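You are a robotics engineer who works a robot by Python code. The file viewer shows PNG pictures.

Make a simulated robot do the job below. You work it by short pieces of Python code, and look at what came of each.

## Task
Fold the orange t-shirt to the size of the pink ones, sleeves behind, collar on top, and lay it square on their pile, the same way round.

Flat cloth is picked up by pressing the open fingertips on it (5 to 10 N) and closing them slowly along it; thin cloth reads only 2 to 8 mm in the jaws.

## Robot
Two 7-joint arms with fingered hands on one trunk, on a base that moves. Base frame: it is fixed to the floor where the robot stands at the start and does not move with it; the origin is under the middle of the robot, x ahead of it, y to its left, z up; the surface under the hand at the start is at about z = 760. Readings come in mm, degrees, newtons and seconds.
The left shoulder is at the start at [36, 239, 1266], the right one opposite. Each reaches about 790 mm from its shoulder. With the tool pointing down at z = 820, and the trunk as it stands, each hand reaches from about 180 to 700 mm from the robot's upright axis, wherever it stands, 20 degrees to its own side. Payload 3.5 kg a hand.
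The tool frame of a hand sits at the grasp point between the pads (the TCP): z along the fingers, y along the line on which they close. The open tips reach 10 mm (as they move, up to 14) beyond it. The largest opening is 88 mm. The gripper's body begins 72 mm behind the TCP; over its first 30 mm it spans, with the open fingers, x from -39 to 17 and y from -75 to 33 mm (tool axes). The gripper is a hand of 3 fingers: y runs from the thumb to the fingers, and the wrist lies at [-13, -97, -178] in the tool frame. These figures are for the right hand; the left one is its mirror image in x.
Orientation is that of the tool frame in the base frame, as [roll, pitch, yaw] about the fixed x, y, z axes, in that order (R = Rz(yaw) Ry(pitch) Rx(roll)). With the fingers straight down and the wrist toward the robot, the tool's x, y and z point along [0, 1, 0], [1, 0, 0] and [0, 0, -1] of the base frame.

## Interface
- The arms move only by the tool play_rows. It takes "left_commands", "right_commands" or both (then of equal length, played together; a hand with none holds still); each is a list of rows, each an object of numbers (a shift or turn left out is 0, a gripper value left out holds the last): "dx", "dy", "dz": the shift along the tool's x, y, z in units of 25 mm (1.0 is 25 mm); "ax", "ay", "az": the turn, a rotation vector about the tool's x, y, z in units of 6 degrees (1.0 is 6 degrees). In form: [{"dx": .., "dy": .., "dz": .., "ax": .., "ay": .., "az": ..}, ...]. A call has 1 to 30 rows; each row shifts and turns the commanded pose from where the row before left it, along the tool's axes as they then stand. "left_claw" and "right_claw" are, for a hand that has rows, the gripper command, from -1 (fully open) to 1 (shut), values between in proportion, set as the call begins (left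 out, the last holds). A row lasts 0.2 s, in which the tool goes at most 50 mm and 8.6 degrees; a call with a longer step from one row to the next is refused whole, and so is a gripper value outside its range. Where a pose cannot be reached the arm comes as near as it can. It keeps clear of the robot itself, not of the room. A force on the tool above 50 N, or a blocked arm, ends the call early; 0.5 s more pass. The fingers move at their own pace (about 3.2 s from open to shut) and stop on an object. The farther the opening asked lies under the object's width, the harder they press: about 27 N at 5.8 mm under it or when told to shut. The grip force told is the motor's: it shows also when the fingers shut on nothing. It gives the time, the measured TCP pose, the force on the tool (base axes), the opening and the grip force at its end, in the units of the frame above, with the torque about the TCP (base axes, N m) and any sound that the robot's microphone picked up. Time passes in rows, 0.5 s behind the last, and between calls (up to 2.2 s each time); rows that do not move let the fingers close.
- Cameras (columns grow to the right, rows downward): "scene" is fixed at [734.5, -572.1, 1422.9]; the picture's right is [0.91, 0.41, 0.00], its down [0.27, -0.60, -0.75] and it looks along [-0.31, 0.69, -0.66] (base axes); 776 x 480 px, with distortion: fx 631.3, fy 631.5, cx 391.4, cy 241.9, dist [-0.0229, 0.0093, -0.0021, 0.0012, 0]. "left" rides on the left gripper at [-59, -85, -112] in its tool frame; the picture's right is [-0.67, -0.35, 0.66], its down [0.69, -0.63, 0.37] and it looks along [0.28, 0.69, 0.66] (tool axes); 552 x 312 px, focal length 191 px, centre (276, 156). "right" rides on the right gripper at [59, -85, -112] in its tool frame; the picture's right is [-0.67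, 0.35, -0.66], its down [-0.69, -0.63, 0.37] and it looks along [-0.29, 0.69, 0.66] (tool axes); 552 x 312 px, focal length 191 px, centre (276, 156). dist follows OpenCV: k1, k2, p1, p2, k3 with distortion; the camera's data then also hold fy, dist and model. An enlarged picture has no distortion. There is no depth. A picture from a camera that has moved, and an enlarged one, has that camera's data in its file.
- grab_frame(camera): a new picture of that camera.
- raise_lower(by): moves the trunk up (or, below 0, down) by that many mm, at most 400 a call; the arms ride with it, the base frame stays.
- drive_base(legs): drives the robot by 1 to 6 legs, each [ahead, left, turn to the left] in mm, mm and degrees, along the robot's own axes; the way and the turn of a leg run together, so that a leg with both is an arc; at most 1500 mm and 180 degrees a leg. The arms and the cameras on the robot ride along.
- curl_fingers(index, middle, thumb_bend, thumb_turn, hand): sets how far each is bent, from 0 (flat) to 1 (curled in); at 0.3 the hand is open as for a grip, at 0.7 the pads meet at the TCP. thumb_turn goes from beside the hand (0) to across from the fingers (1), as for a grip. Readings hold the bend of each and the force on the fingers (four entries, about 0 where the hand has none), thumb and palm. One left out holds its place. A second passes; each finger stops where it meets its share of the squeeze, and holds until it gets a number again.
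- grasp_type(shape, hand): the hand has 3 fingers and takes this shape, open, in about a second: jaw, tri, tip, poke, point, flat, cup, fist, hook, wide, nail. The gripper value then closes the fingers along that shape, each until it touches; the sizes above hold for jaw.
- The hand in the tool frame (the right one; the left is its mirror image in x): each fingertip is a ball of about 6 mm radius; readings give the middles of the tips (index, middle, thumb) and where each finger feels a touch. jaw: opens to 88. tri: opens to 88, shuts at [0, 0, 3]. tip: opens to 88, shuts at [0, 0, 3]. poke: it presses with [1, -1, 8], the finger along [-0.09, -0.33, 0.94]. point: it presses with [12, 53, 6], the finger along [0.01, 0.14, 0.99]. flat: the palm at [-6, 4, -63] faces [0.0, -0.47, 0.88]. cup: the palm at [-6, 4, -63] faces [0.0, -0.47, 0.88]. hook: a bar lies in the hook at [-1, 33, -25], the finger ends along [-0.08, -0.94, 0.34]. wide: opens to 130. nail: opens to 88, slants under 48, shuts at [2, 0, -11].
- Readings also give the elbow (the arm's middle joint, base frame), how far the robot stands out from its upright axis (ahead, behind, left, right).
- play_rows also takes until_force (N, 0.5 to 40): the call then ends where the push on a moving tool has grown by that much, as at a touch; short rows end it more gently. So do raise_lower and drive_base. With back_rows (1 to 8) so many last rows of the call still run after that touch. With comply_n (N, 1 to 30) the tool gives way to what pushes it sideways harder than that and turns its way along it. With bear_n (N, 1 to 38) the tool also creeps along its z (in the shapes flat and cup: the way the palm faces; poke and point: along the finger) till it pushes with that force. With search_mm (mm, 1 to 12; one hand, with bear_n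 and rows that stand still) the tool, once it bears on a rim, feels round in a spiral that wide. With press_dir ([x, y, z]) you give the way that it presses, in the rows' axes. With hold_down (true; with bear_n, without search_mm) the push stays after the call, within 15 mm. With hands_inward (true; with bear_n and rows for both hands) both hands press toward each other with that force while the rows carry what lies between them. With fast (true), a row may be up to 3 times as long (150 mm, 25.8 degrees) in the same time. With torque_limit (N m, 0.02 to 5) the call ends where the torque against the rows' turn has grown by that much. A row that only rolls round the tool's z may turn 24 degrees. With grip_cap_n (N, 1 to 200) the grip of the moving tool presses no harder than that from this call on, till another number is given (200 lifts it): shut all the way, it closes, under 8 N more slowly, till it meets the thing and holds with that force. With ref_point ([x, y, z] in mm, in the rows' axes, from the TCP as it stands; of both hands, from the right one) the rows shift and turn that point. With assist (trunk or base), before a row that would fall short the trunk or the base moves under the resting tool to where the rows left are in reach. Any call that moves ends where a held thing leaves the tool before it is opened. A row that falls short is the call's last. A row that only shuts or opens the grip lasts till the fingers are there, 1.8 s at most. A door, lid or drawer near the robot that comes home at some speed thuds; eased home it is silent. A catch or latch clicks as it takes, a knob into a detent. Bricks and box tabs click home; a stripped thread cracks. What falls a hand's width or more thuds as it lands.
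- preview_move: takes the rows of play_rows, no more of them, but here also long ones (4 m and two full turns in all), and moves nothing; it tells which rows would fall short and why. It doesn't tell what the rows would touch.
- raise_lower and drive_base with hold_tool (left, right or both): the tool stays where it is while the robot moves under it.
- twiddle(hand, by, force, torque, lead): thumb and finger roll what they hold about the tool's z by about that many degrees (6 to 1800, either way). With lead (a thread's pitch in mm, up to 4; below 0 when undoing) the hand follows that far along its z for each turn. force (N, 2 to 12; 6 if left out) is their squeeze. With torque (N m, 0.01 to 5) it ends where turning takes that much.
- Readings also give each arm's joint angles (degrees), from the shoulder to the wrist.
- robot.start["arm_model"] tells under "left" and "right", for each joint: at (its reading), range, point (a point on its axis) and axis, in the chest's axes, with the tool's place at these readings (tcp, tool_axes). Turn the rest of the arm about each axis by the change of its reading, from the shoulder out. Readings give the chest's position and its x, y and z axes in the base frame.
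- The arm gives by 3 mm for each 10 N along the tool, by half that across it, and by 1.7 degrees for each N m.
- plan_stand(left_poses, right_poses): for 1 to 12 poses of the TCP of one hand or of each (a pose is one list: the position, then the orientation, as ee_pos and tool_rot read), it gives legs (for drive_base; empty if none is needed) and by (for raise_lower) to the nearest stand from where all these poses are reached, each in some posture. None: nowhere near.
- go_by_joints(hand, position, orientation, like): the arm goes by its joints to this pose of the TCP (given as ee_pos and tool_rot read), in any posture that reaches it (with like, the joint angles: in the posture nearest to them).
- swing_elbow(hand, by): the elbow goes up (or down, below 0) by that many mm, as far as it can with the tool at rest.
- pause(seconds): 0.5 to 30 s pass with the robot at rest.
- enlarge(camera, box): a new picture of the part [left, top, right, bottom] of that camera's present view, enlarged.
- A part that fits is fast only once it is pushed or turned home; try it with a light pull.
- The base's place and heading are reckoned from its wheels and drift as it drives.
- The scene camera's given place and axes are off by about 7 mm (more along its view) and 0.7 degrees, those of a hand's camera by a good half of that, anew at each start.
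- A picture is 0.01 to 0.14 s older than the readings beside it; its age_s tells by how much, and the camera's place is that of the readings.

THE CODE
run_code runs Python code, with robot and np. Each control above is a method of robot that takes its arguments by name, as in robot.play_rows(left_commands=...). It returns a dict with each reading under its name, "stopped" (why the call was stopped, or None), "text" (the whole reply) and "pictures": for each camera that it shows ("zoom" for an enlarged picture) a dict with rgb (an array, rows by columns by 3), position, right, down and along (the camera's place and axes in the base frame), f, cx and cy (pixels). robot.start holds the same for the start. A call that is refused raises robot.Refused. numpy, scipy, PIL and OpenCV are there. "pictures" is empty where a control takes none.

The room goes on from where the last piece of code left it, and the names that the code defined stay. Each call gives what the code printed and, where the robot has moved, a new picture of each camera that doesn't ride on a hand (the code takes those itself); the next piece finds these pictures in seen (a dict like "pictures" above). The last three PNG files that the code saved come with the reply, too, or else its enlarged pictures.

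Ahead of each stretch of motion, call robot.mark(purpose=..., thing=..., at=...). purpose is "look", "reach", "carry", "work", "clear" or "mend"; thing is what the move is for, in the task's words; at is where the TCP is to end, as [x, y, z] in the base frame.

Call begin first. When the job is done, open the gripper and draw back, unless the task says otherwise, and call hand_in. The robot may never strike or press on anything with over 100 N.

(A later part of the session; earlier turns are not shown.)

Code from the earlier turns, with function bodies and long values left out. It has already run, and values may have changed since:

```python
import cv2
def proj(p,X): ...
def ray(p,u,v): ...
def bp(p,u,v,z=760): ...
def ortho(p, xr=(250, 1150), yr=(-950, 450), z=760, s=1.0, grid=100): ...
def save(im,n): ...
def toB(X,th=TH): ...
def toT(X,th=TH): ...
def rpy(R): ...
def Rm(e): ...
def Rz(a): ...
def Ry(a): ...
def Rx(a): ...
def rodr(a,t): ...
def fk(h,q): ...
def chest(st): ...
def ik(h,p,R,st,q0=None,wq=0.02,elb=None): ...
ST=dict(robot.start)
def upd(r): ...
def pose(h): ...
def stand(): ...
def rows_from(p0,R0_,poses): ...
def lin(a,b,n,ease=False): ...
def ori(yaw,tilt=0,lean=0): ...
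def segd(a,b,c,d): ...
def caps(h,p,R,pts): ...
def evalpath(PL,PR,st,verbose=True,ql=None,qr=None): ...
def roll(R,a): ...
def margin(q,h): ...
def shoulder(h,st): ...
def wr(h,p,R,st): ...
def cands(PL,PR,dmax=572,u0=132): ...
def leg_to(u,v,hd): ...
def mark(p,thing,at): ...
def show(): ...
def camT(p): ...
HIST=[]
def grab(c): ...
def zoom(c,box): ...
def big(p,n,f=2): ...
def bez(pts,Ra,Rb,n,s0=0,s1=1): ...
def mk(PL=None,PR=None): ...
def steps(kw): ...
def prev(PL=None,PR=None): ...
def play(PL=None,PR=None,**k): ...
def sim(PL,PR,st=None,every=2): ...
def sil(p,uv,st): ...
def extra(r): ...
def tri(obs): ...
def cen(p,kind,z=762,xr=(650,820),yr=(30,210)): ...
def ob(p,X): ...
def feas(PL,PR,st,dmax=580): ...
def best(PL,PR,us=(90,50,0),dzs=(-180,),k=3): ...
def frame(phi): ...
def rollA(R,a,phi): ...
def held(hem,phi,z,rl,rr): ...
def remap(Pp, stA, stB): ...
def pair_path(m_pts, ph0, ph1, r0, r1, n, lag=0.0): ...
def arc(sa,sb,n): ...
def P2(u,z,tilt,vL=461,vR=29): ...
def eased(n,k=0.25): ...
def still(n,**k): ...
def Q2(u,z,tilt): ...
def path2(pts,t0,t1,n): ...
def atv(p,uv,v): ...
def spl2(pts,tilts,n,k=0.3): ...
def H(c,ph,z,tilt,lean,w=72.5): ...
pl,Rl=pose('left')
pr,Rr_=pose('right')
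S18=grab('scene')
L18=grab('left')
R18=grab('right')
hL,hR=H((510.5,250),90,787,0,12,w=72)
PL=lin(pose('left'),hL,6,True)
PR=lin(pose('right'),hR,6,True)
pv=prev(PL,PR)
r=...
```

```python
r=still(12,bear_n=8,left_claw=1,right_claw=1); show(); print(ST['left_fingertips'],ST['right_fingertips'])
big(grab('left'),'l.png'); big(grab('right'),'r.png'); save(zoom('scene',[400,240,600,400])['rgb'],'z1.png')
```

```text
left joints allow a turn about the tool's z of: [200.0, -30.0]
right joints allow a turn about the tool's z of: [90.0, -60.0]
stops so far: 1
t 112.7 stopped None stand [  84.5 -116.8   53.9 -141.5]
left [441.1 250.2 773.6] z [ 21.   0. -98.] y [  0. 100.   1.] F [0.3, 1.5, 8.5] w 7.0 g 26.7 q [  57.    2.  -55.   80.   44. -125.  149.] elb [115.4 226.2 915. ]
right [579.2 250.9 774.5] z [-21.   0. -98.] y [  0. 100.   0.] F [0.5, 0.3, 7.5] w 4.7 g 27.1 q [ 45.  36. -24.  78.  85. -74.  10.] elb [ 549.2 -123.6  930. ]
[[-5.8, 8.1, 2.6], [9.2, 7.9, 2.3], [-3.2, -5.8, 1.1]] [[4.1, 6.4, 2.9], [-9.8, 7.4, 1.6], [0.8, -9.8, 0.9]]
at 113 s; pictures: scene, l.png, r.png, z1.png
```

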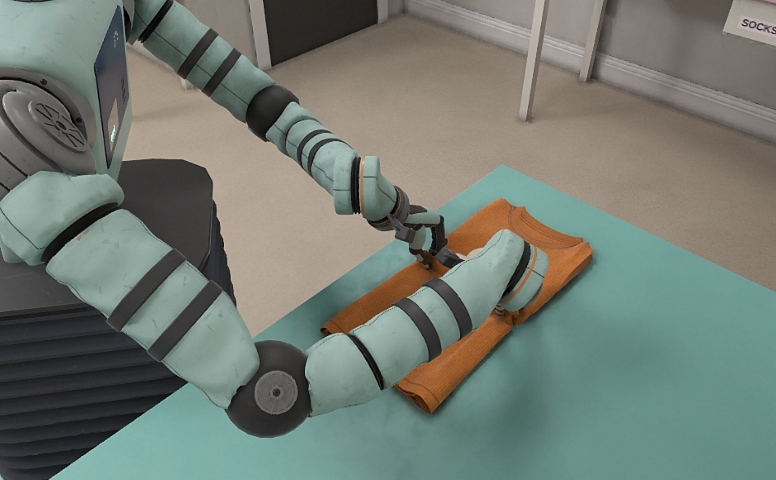

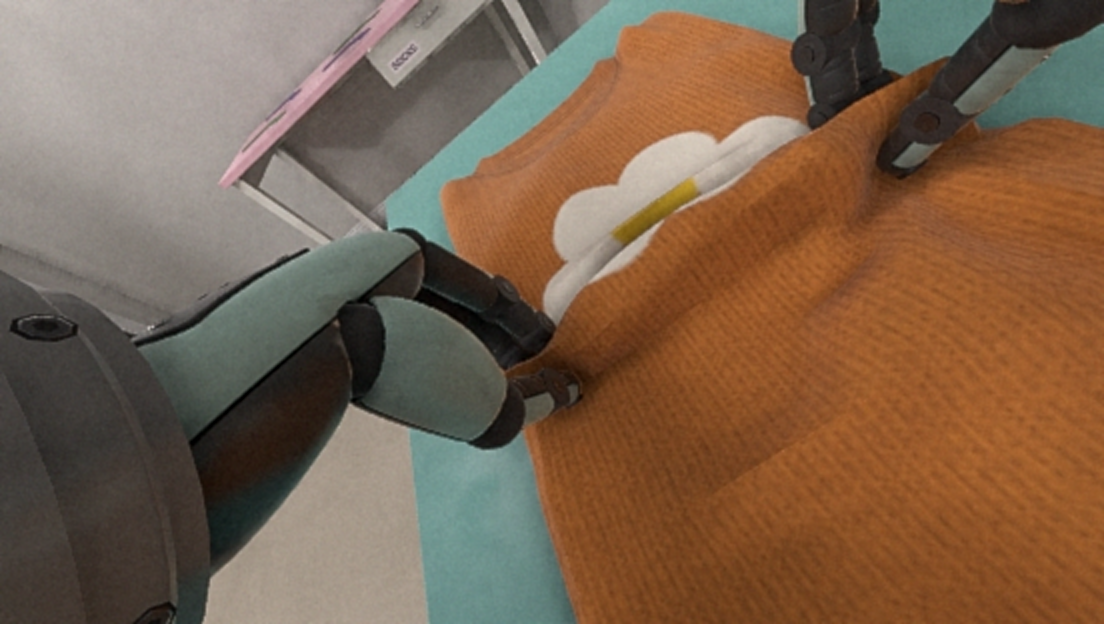

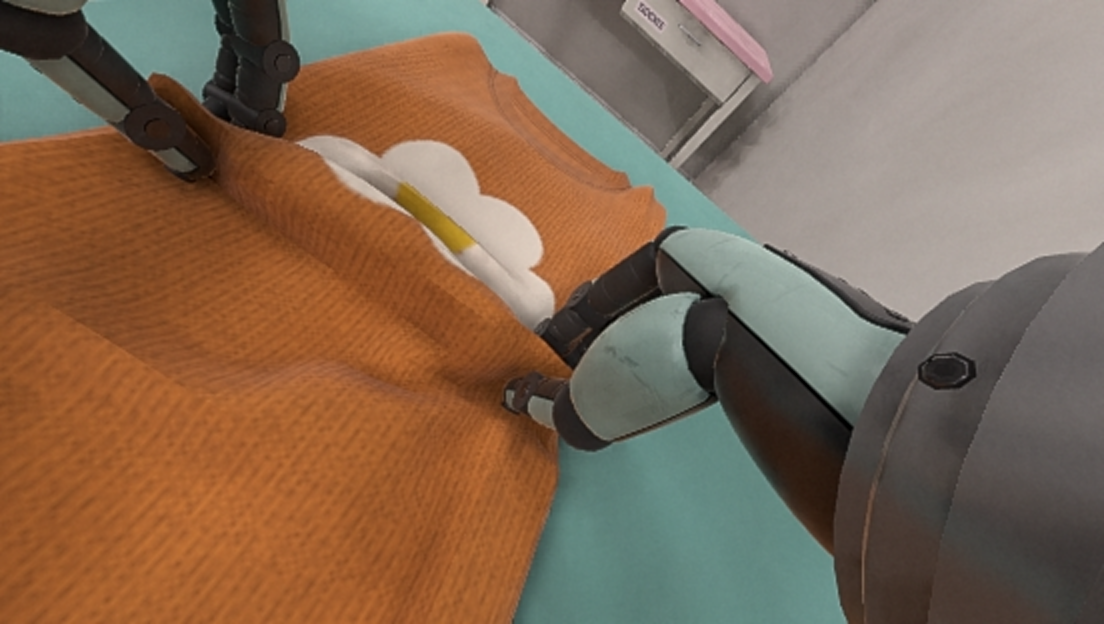

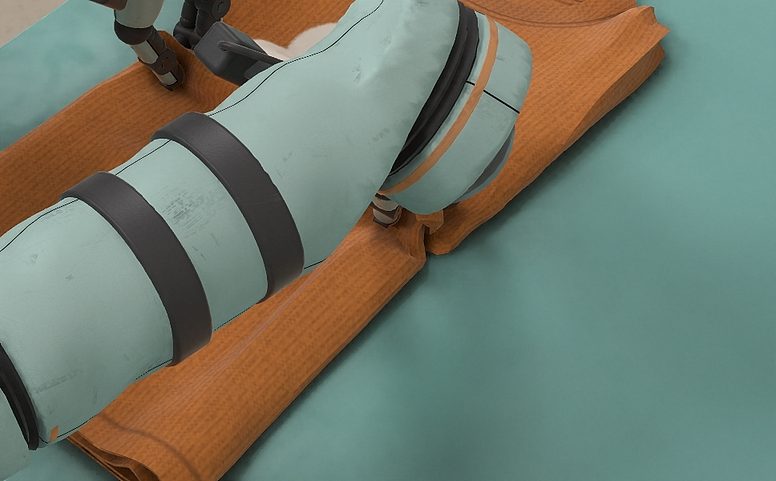

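```python
pl,Rl=pose('left'); pr,Rr_=pose('right'); c0=(pl+pr)/2; print(c0,pl-pr)
W=70.5
def hpath(pts,ph,tilt,lean,n,w=None):
    b=bez(pts,np.eye(3),np.eye(3),n); e=eased(n,0.6); f=lambda a,t:a[0]+(a[1]-a[0])*t
    K=[H(p[:2],f(ph,t),p[2],f(tilt,t),f(lean,t),w=w or W) for (p,_),t in zip(b,e)]
    return [k[0] for k in K],[k[1] for k in K]
A=hpath([c0,c0+[0,0,240]],(90,90),(0,8),(12,12),16)
pv=prev(*A)
if 'every row' in pv['text']:
    mark('work','orange t-shirt',A[0][-1][0])
    r=play(*A); show()
S19=grab('scene'); big(grab('left'),'l.png'); big(grab('right'),'r.png'); save(zoom('scene',[350,90,610,350])['rgb'],'z1.png')
```

```text
[510.2 250.6 774. ] [-138.1   -0.7   -0.9]
{'left_commands': (np.float64(19.4), np.float64(0.6)), 'right_commands': (np.float64(19.4), np.float64(0.6))}
left hand would fall short: row 12, 13, 14, 15, 16 (row 12: the arm would meet the robot's body; short by 15.0 mm and 0.0 degrees; another posture of the arm reaches the last pose; with assist the robot looks for a place from which the rows are in reach)
at 113 s; pictures: scene, l.png, r.png, z1.png
```

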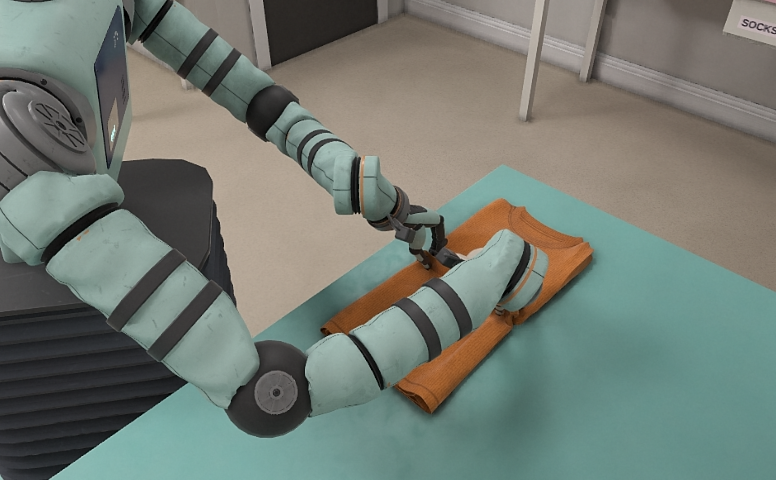

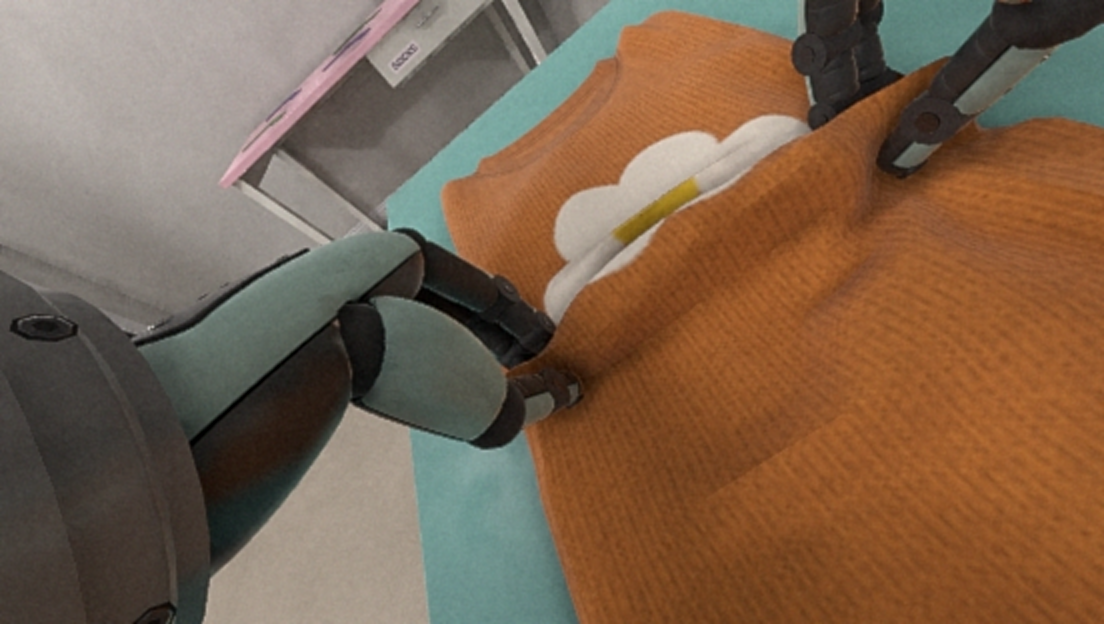

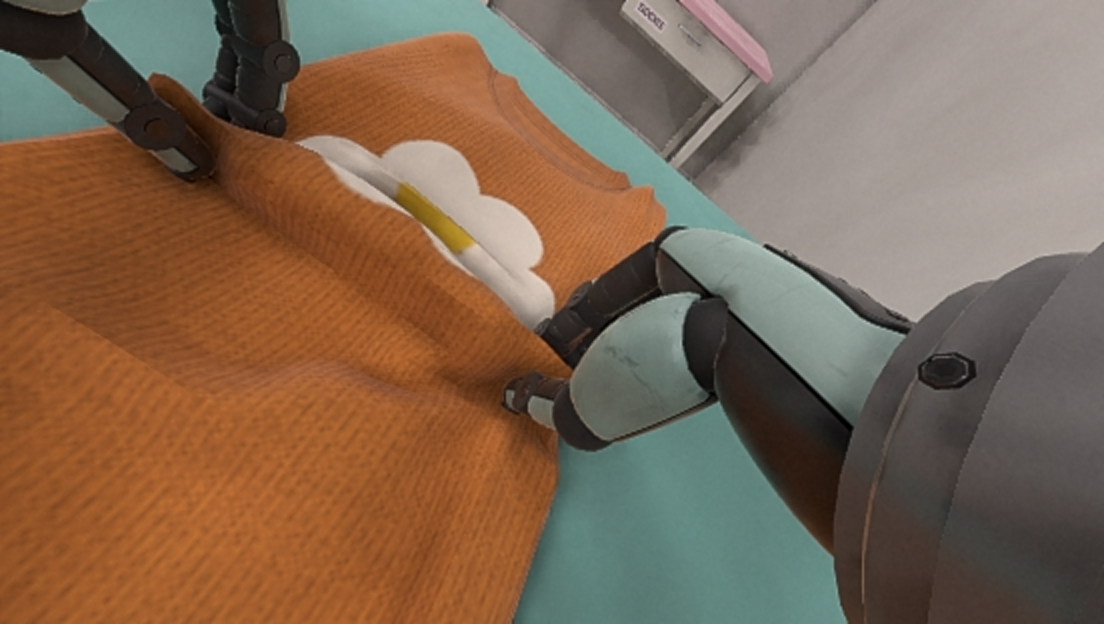

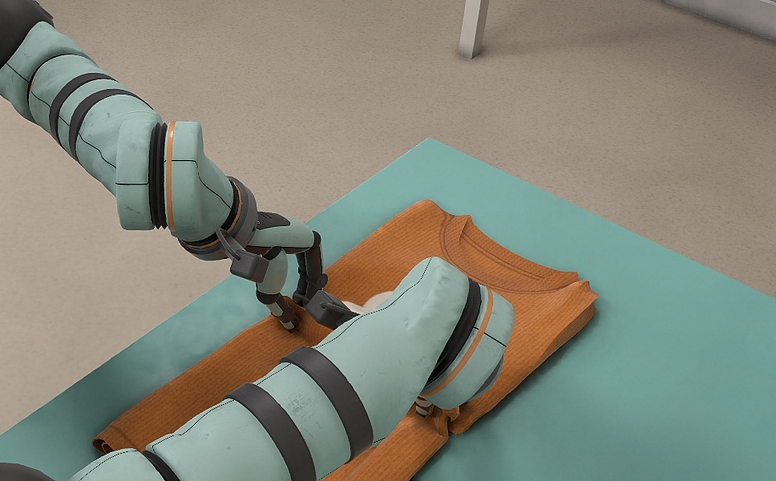

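```python
def lift(tilt,lean,ph,sh,n=16,top=240):
    K=[]
    for i,t in enumerate(eased(n,0.6)):
        s=np.clip((t-0.55)/0.45,0,1); s=s*s*(3-2*s)
        K.append(H(c0[:2]+np.array(sh)*s,90+(ph-90)*s,c0[2]+top*t,tilt*t,12+(lean-12)*t,w=69+(W-69)*min(1,3*t)))
    return [k[0] for k in K],[k[1] for k in K]
for a in [(20,12,90,(0,0)),(25,16,90,(0,0)),(10,18,90,(0,0)),(15,15,82,(0,0)),(15,15,82,(-12,0)),(25,15,82,(0,0))]:
    r=robot.preview_move(**mk(*lift(*a))); print(a,' | '.join(l[:120] for l in r['text'].split('\n') if 'fingertips' not in l))
```

```text
(20, 12, 90, (0, 0)) left hand would fall short: row 14, 15, 16 (row 14: the arm would meet the robot's body; short by 9.0 mm and 1.0 degrees
(25, 16, 90, (0, 0)) every row is in reach
(10, 18, 90, (0, 0)) left hand would fall short: row 15, 16 (row 15: the arm would meet the robot's body; short by 11.0 mm and 1.0 degrees; t
(15, 15, 82, (0, 0)) every row is in reach
(15, 15, 82, (-12, 0)) every row is in reach
(25, 15, 82, (0, 0)) every row is in reach
at 113 s; pictures: scene
```

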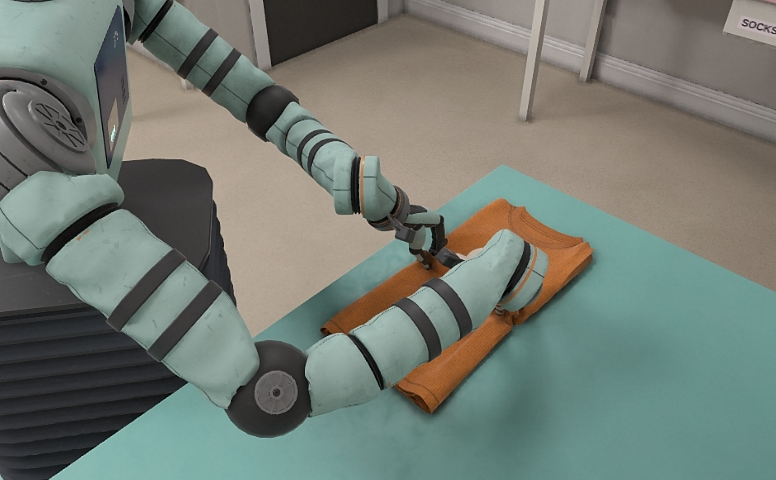

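```python
A=lift(22,14,83,(0,0),n=18)
pv=prev(*A)
if 'every row' in pv['text']:
    mark('work','orange t-shirt',A[0][-1][0])
    r=play(*A); show()
S19=grab('scene'); big(grab('left'),'l.png'); big(grab('right'),'r.png'); save(zoom('scene',[350,90,610,350])['rgb'],'z1.png')
```

```text
{'left_commands': (np.float64(17.3), np.float64(2.1)), 'right_commands': (np.float64(17.3), np.float64(2.0))}
every row is in reach
left joints allow a turn about the tool's z of: [360.0, -10.0]
right joints allow a turn about the tool's z of: [90.0, -100.0]
stops so far: 1
t 117.6 stopped None stand [  84.5 -116.8   53.9 -141.6]
left [ 441.4  260.4 1010.2] z [ 28.  33. -90.] y [11. 92. 37.] F [-0.3, -1.2, -0.7] w 2.0 g 27.3 q [  67.   -5.  -40.  100.   50. -166.  147.] elb [163.4 216.6 959. ]
right [ 579.7  242.5 1010.1] z [-20.  39. -90.] y [11. 92. 37.] F [2.2, -1.9, -0.3] w 2.0 g 26.6 q [ 48.  50. -11. 105.  90. -75.  32.] elb [ 593.9 -163.   985. ]
at 118 s; pictures: scene, l.png, r.png, z1.png
```

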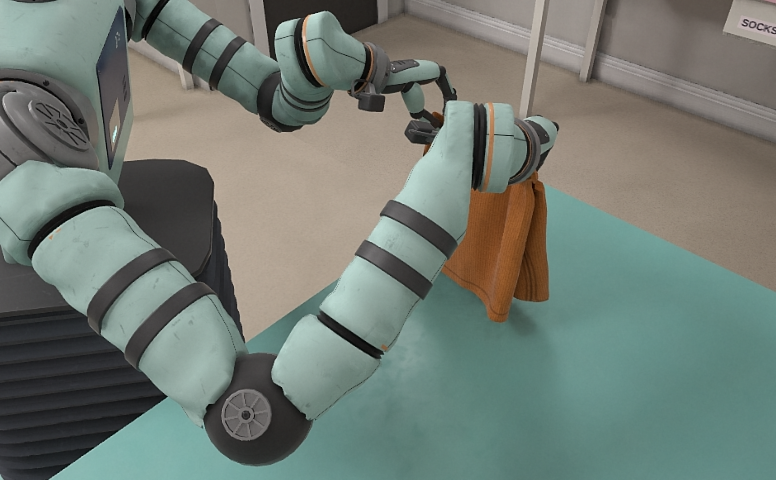

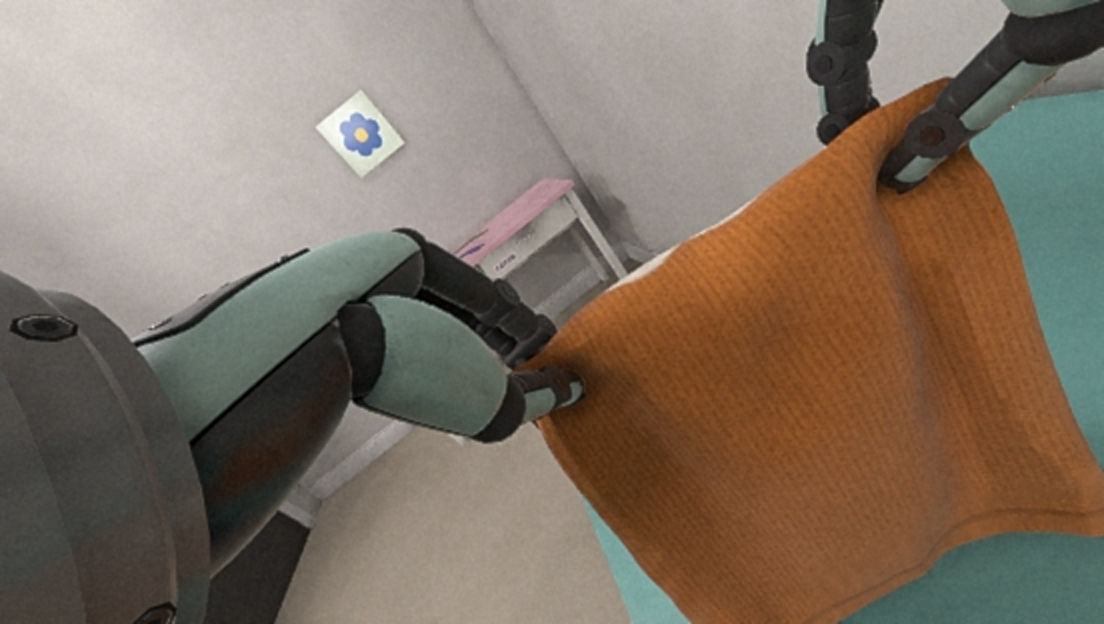

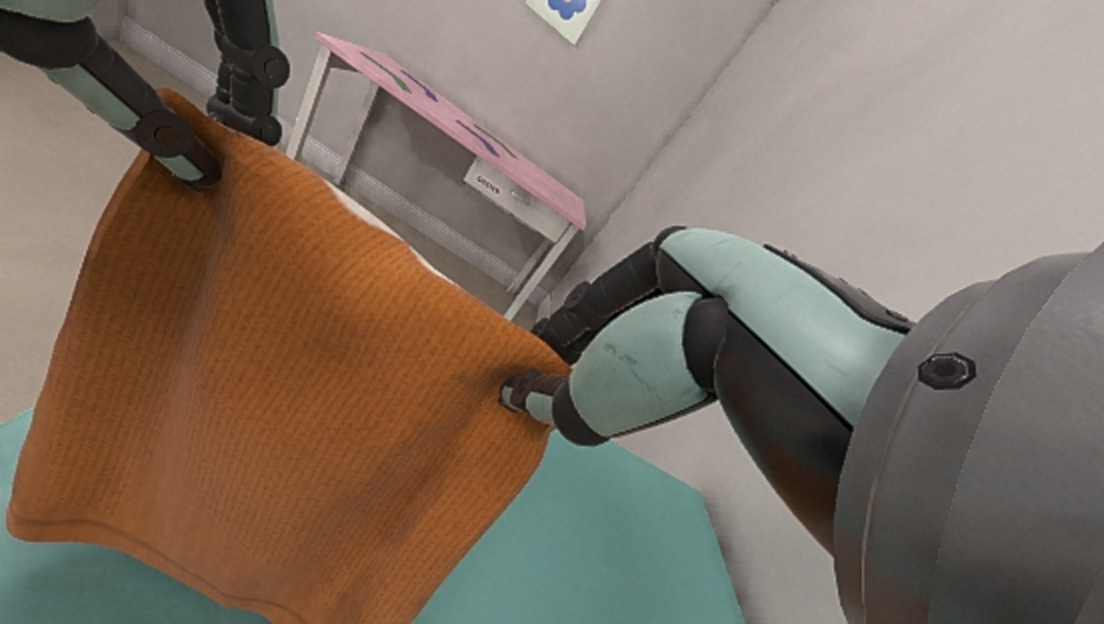

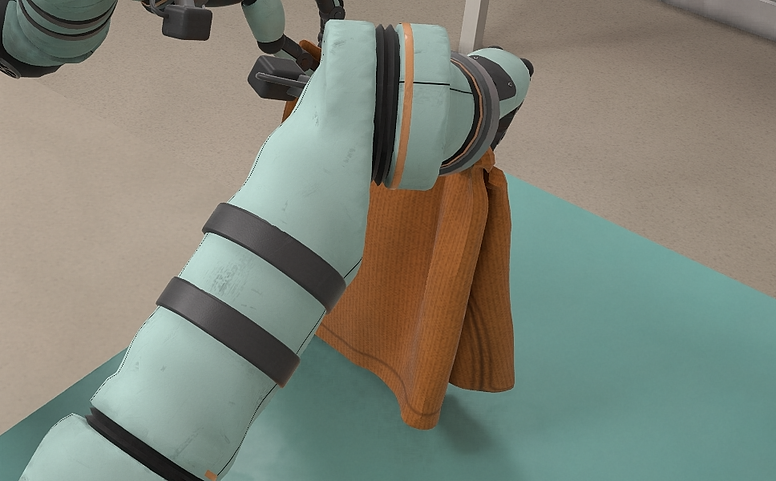

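```python
CAM={'left':dict(p=[-59,-85,-112],r=[-.67,-.35,.66],d=[.69,-.63,.37],a=[.28,.69,.66]),'right':dict(p=[59,-85,-112],r=[-.67,.35,-.66],d=[-.69,-.63,.37],a=[-.29,.69,.66])}
def vcam(h,p,R):
    c=CAM[h]; return dict(position=p+R@np.array(c['p'],float),right=R@np.array(c['r']),down=R@np.array(c['d']),along=R@np.array(c['a']),f=191.,cx=276.,cy=156.)
PILE=np.array([(725,-375,815),(725,-572,815),(950,-565,815),(945,-368,815)],float)
def mock(c,ph,z,tilt,lean):
    hs=H(c,ph,z,tilt,lean,w=W); ims=[]; a,l=frame(ph); cc=np.array([c[0],c[1],z])
    for h,(p,R),bg in zip(('left','right'),hs,(HIST[-3][2],HIST[-2][2])):
        cam=vcam(h,p,R); im=(bg['rgb']*0.6).astype(np.uint8).copy()
        def poly(X,col):
            X=np.array(X,float); Y=np.concatenate([np.linspace(X[i],X[(i+1)%len(X)],30) for i in range(len(X))]); uv=proj(cam,Y)
            for q in uv:
                if np.isfinite(q).all() and abs(q).max()<2000: cv2.circle(im,tuple(int(x) for x in q),2,col,-1)
        poly(PILE,(255,80,200)); poly([cc+l*97+[0,0,15],cc-l*97+[0,0,15],cc-l*105+[0,0,-210],cc+l*105+[0,0,-210]],(255,200,0)); poly([(352,560,763),(352,-715,763),(1048,-715,763),(1048,560,763)],(0,255,255))
        ims.append(im)
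    return np.hstack(ims)
save(np.vstack([mock((660,-200),0,1040,55,14),mock((660,-200),0,1040,35,14),mock((600,-150),-10,1040,45,14),mock((700,-470),0,1050,45,14)]),'z1.png')
```

```text
at 118 s; pictures: z1.png
```

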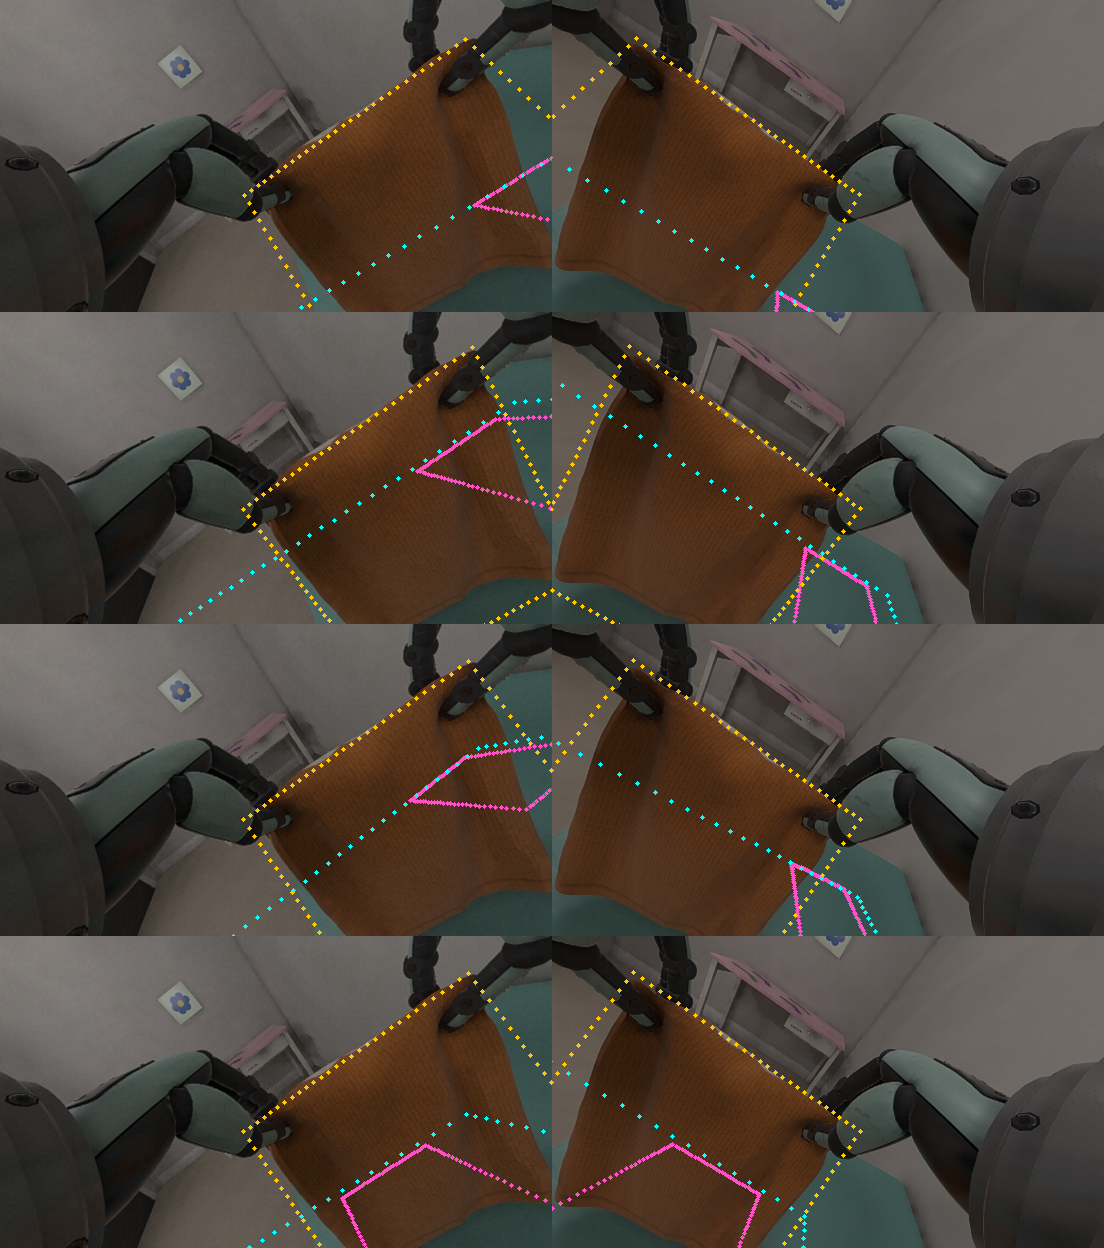

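```python
for c in [(600,-130),(560,-100),(600,-60),(640,-150)]: print(c,proj(S19,[[c[0],c[1]-95,830],[c[0],c[1]+95,830],[c[0],c[1]-70,1040]]).round().tolist())
s=stand(); c1=(pose('left')[0]+pose('right')[0])/2
a,l=frame(s[2]); c2=np.array([s[0],s[1],1045.])+a*555-l*45
A=hpath([c1,c1+[0,0,25],c2],(83,s[2]),(22,22),(14,14),12)
pv=prev(*A)
if 'every row' in pv['text']:
    mark('carry','orange t-shirt',A[0][-1][0])
    r=play(*A); show()
S20=grab('scene'); L20=grab('left'); R20=grab('right'); save(zoom('scene',[350,50,610,310])['rgb'],'z1.png')
```

```text
(600, -130) [[221.0, 552.0], [367.0, 423.0], [197.0, 403.0]]
(560, -100) [[222.0, 501.0], [361.0, 385.0], [201.0, 349.0]]
(600, -60) [[280.0, 500.0], [411.0, 384.0], [274.0, 347.0]]
(640, -150) [[229.0, 602.0], [381.0, 458.0], [205.0, 456.0]]
{'left_commands': (np.float64(13.3), np.float64(3.1)), 'right_commands': (np.float64(12.0), np.float64(3.1))}
every row is in reach
left joints allow a turn about the tool's z of: [310.0, -30.0]
right joints allow a turn about the tool's z of: [40.0, -310.0]
stops so far: 1
t 122.6 stopped None stand [  84.5 -116.8   53.9 -142.1]
left [ 389.7  346.4 1045.6] z [ 41.  15. -90.] y [55. 75. 38.] F [0.5, -0.9, -0.9] w 2.0 g 26.9 q [  70.   33.  -36.  118.   61. -115.  106.] elb [  33.2  357.3 1015. ]
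right [ 504.5  263.5 1044.8] z [  2.  44. -90.] y [54. 75. 38.] F [2.3, -0.9, -0.5] w 2.0 g 27.1 q [  60.   44.  -26.  124.   64. -107.   95.] elb [ 585.4  -93.9 1004. ]
at 123 s; pictures: scene, z1.png
```

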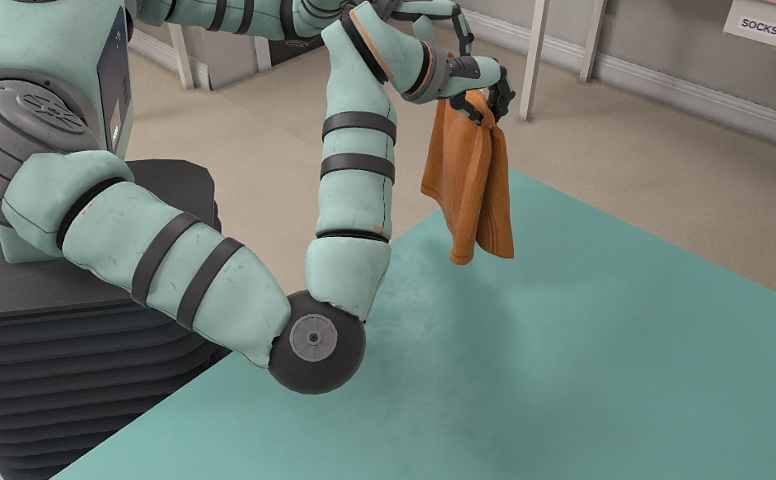

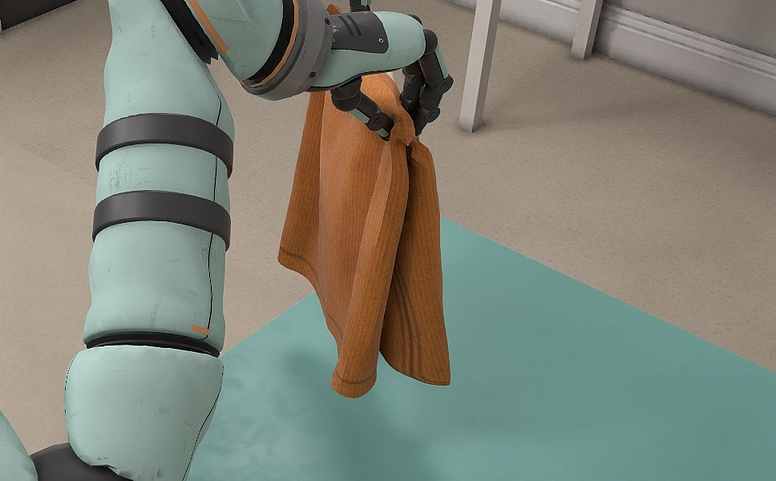

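```python
Z=HIST[-1][2]; cc=(pose('left')[0]+pose('right')[0])/2; a,l=frame(53.9)
def onl(p,uv,lat):
    d=ray(p,*uv); t=((cc+l*lat-p['position'])@l)/(d@l); X=p['position']+t*d-cc; return np.array([X@a,X@l,X[2]])
for n_,uv,lat in [('hem tube R near',(333,385),-95),('hem tube R bottom',(355,398),-100),('hem tube R far',(377,380),-95),('collar R far',(450,383),-100),('collar R near',(385,362),-75),('hem L near',(279,262),95)]:
    print(n_,onl(Z,uv,lat))
big(L20,'l.png'); big(R20,'r.png')
```

```text
hem tube R near [ -33.8  -95.  -206.2]
hem tube R bottom [ -17.5 -100.  -217.6]
hem tube R far [  -0.   -95.  -206.8]
collar R far [  56.1 -100.  -214.6]
collar R near [  12.2  -75.  -208.2]
hem L near [ -31.8   95.  -231.9]
at 123 s; pictures: l.png, r.png
```

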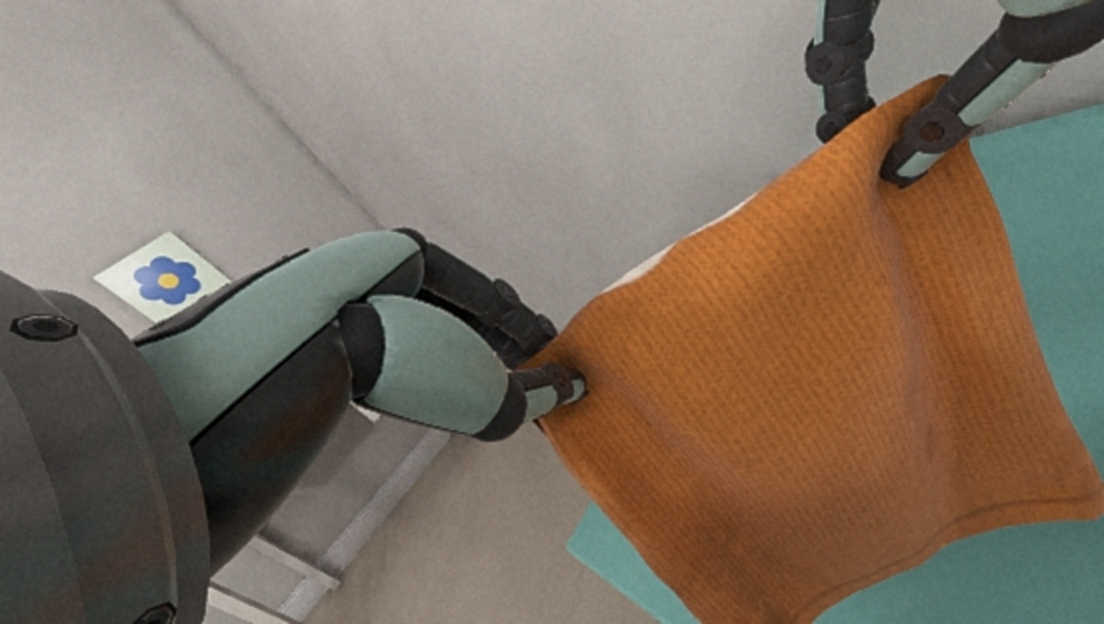

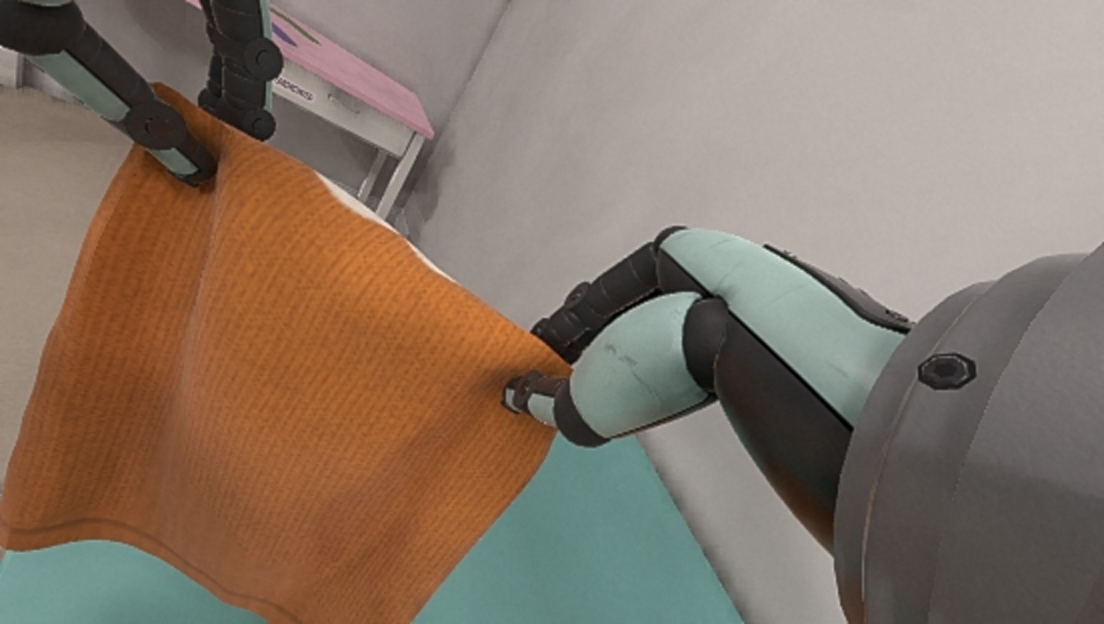

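```python
mark('carry','orange t-shirt',(645,-90,1045))
r=extra(upd(robot.drive_base(legs=[leg_to(88,-112,1)]))); show()
S21=grab('scene'); L21=grab('left'); R21=grab('right'); big(L21,'l.png'); big(R21,'r.png')
```

```text
stops so far: 1
t 125.9 stopped None stand [  88.1 -112.4    2.6 -142.1]
left [ 641.3  -59.8 1045.5] z [ 38. -22. -90.] y [93.  4. 38.] F [-0.7, -0.3, -0.9] w 1.6 g 27.2 q [  70.   33.  -36.  118.   61. -115.  106.] elb [ 426.7  224.5 1015. ]
right [ 648.4 -201.6 1044.5] z [ 35.  26. -90.] y [93.  4. 38.] F [-1.6, -3.3, 1.5] w 2.0 g 26.7 q [  60.   44.  -26.  124.   64. -107.   95.] elb [ 420.3 -489.2 1004. ]
at 126 s; pictures: scene, l.png, r.png
```

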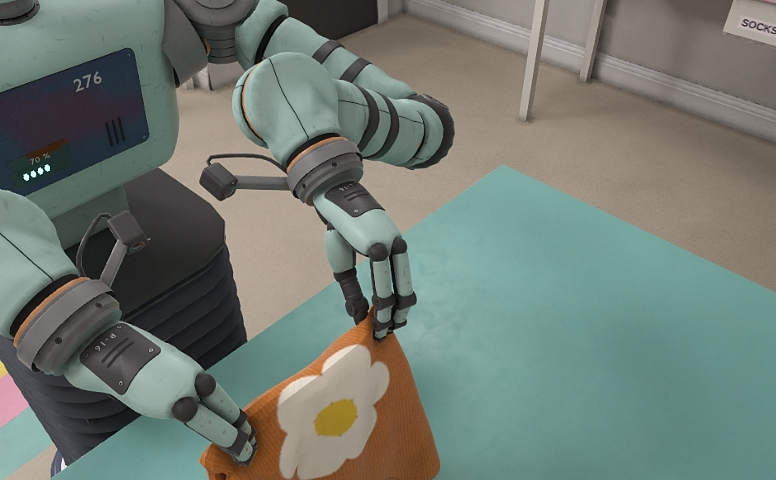

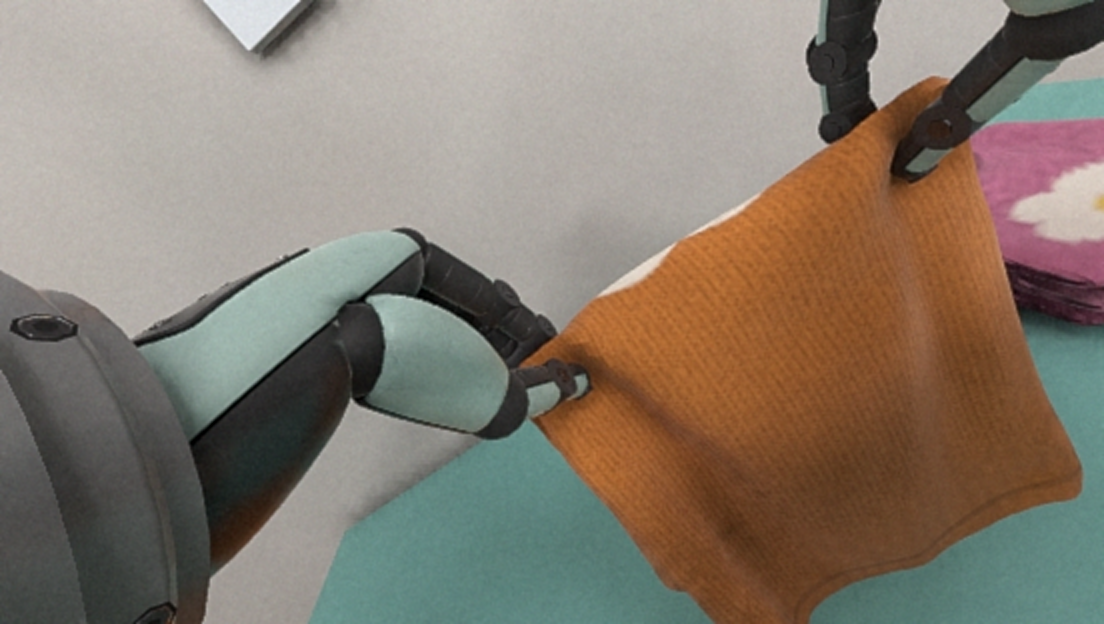

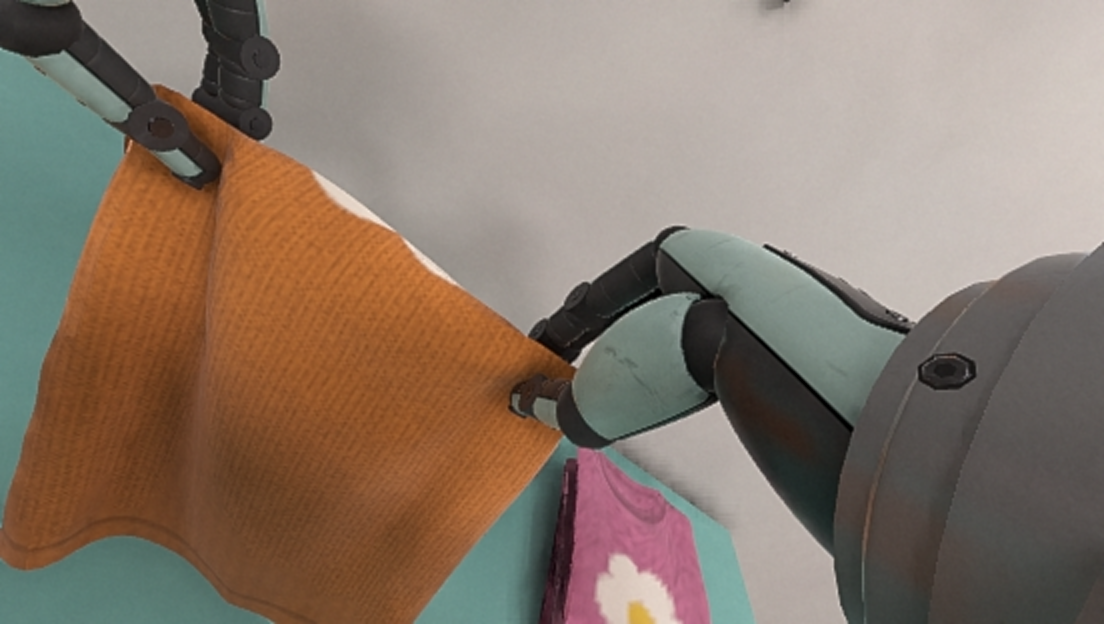

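```python
ZR2=zoom('right',[245,212,421,312]); big(ZR2,'z1.png')
ZL2=zoom('left',[440,30,552,170]); big(ZL2,'z2.png')
kw=dict(xr=(680,1060),yr=(-700,-320),z=812,s=1.8,grid=50)
save(np.hstack([ortho(ZR2,**kw),ortho(ZL2,**kw)]),'z3.png')
for h in('left','right'):
    p,R=pose(h); print(h,[np.round(proj(S21,p+R@np.array(t)),1) for t in ST[h+'_fingertips']])
```

```text
left [array([378.9, 330.9]), array([386. , 322.3]), array([364.9, 325.3])]
right [array([246. , 441.3]), array([240.8, 455.6]), array([227.1, 441.3])]
at 126 s; pictures: z1.png, z2.png, z3.png
```

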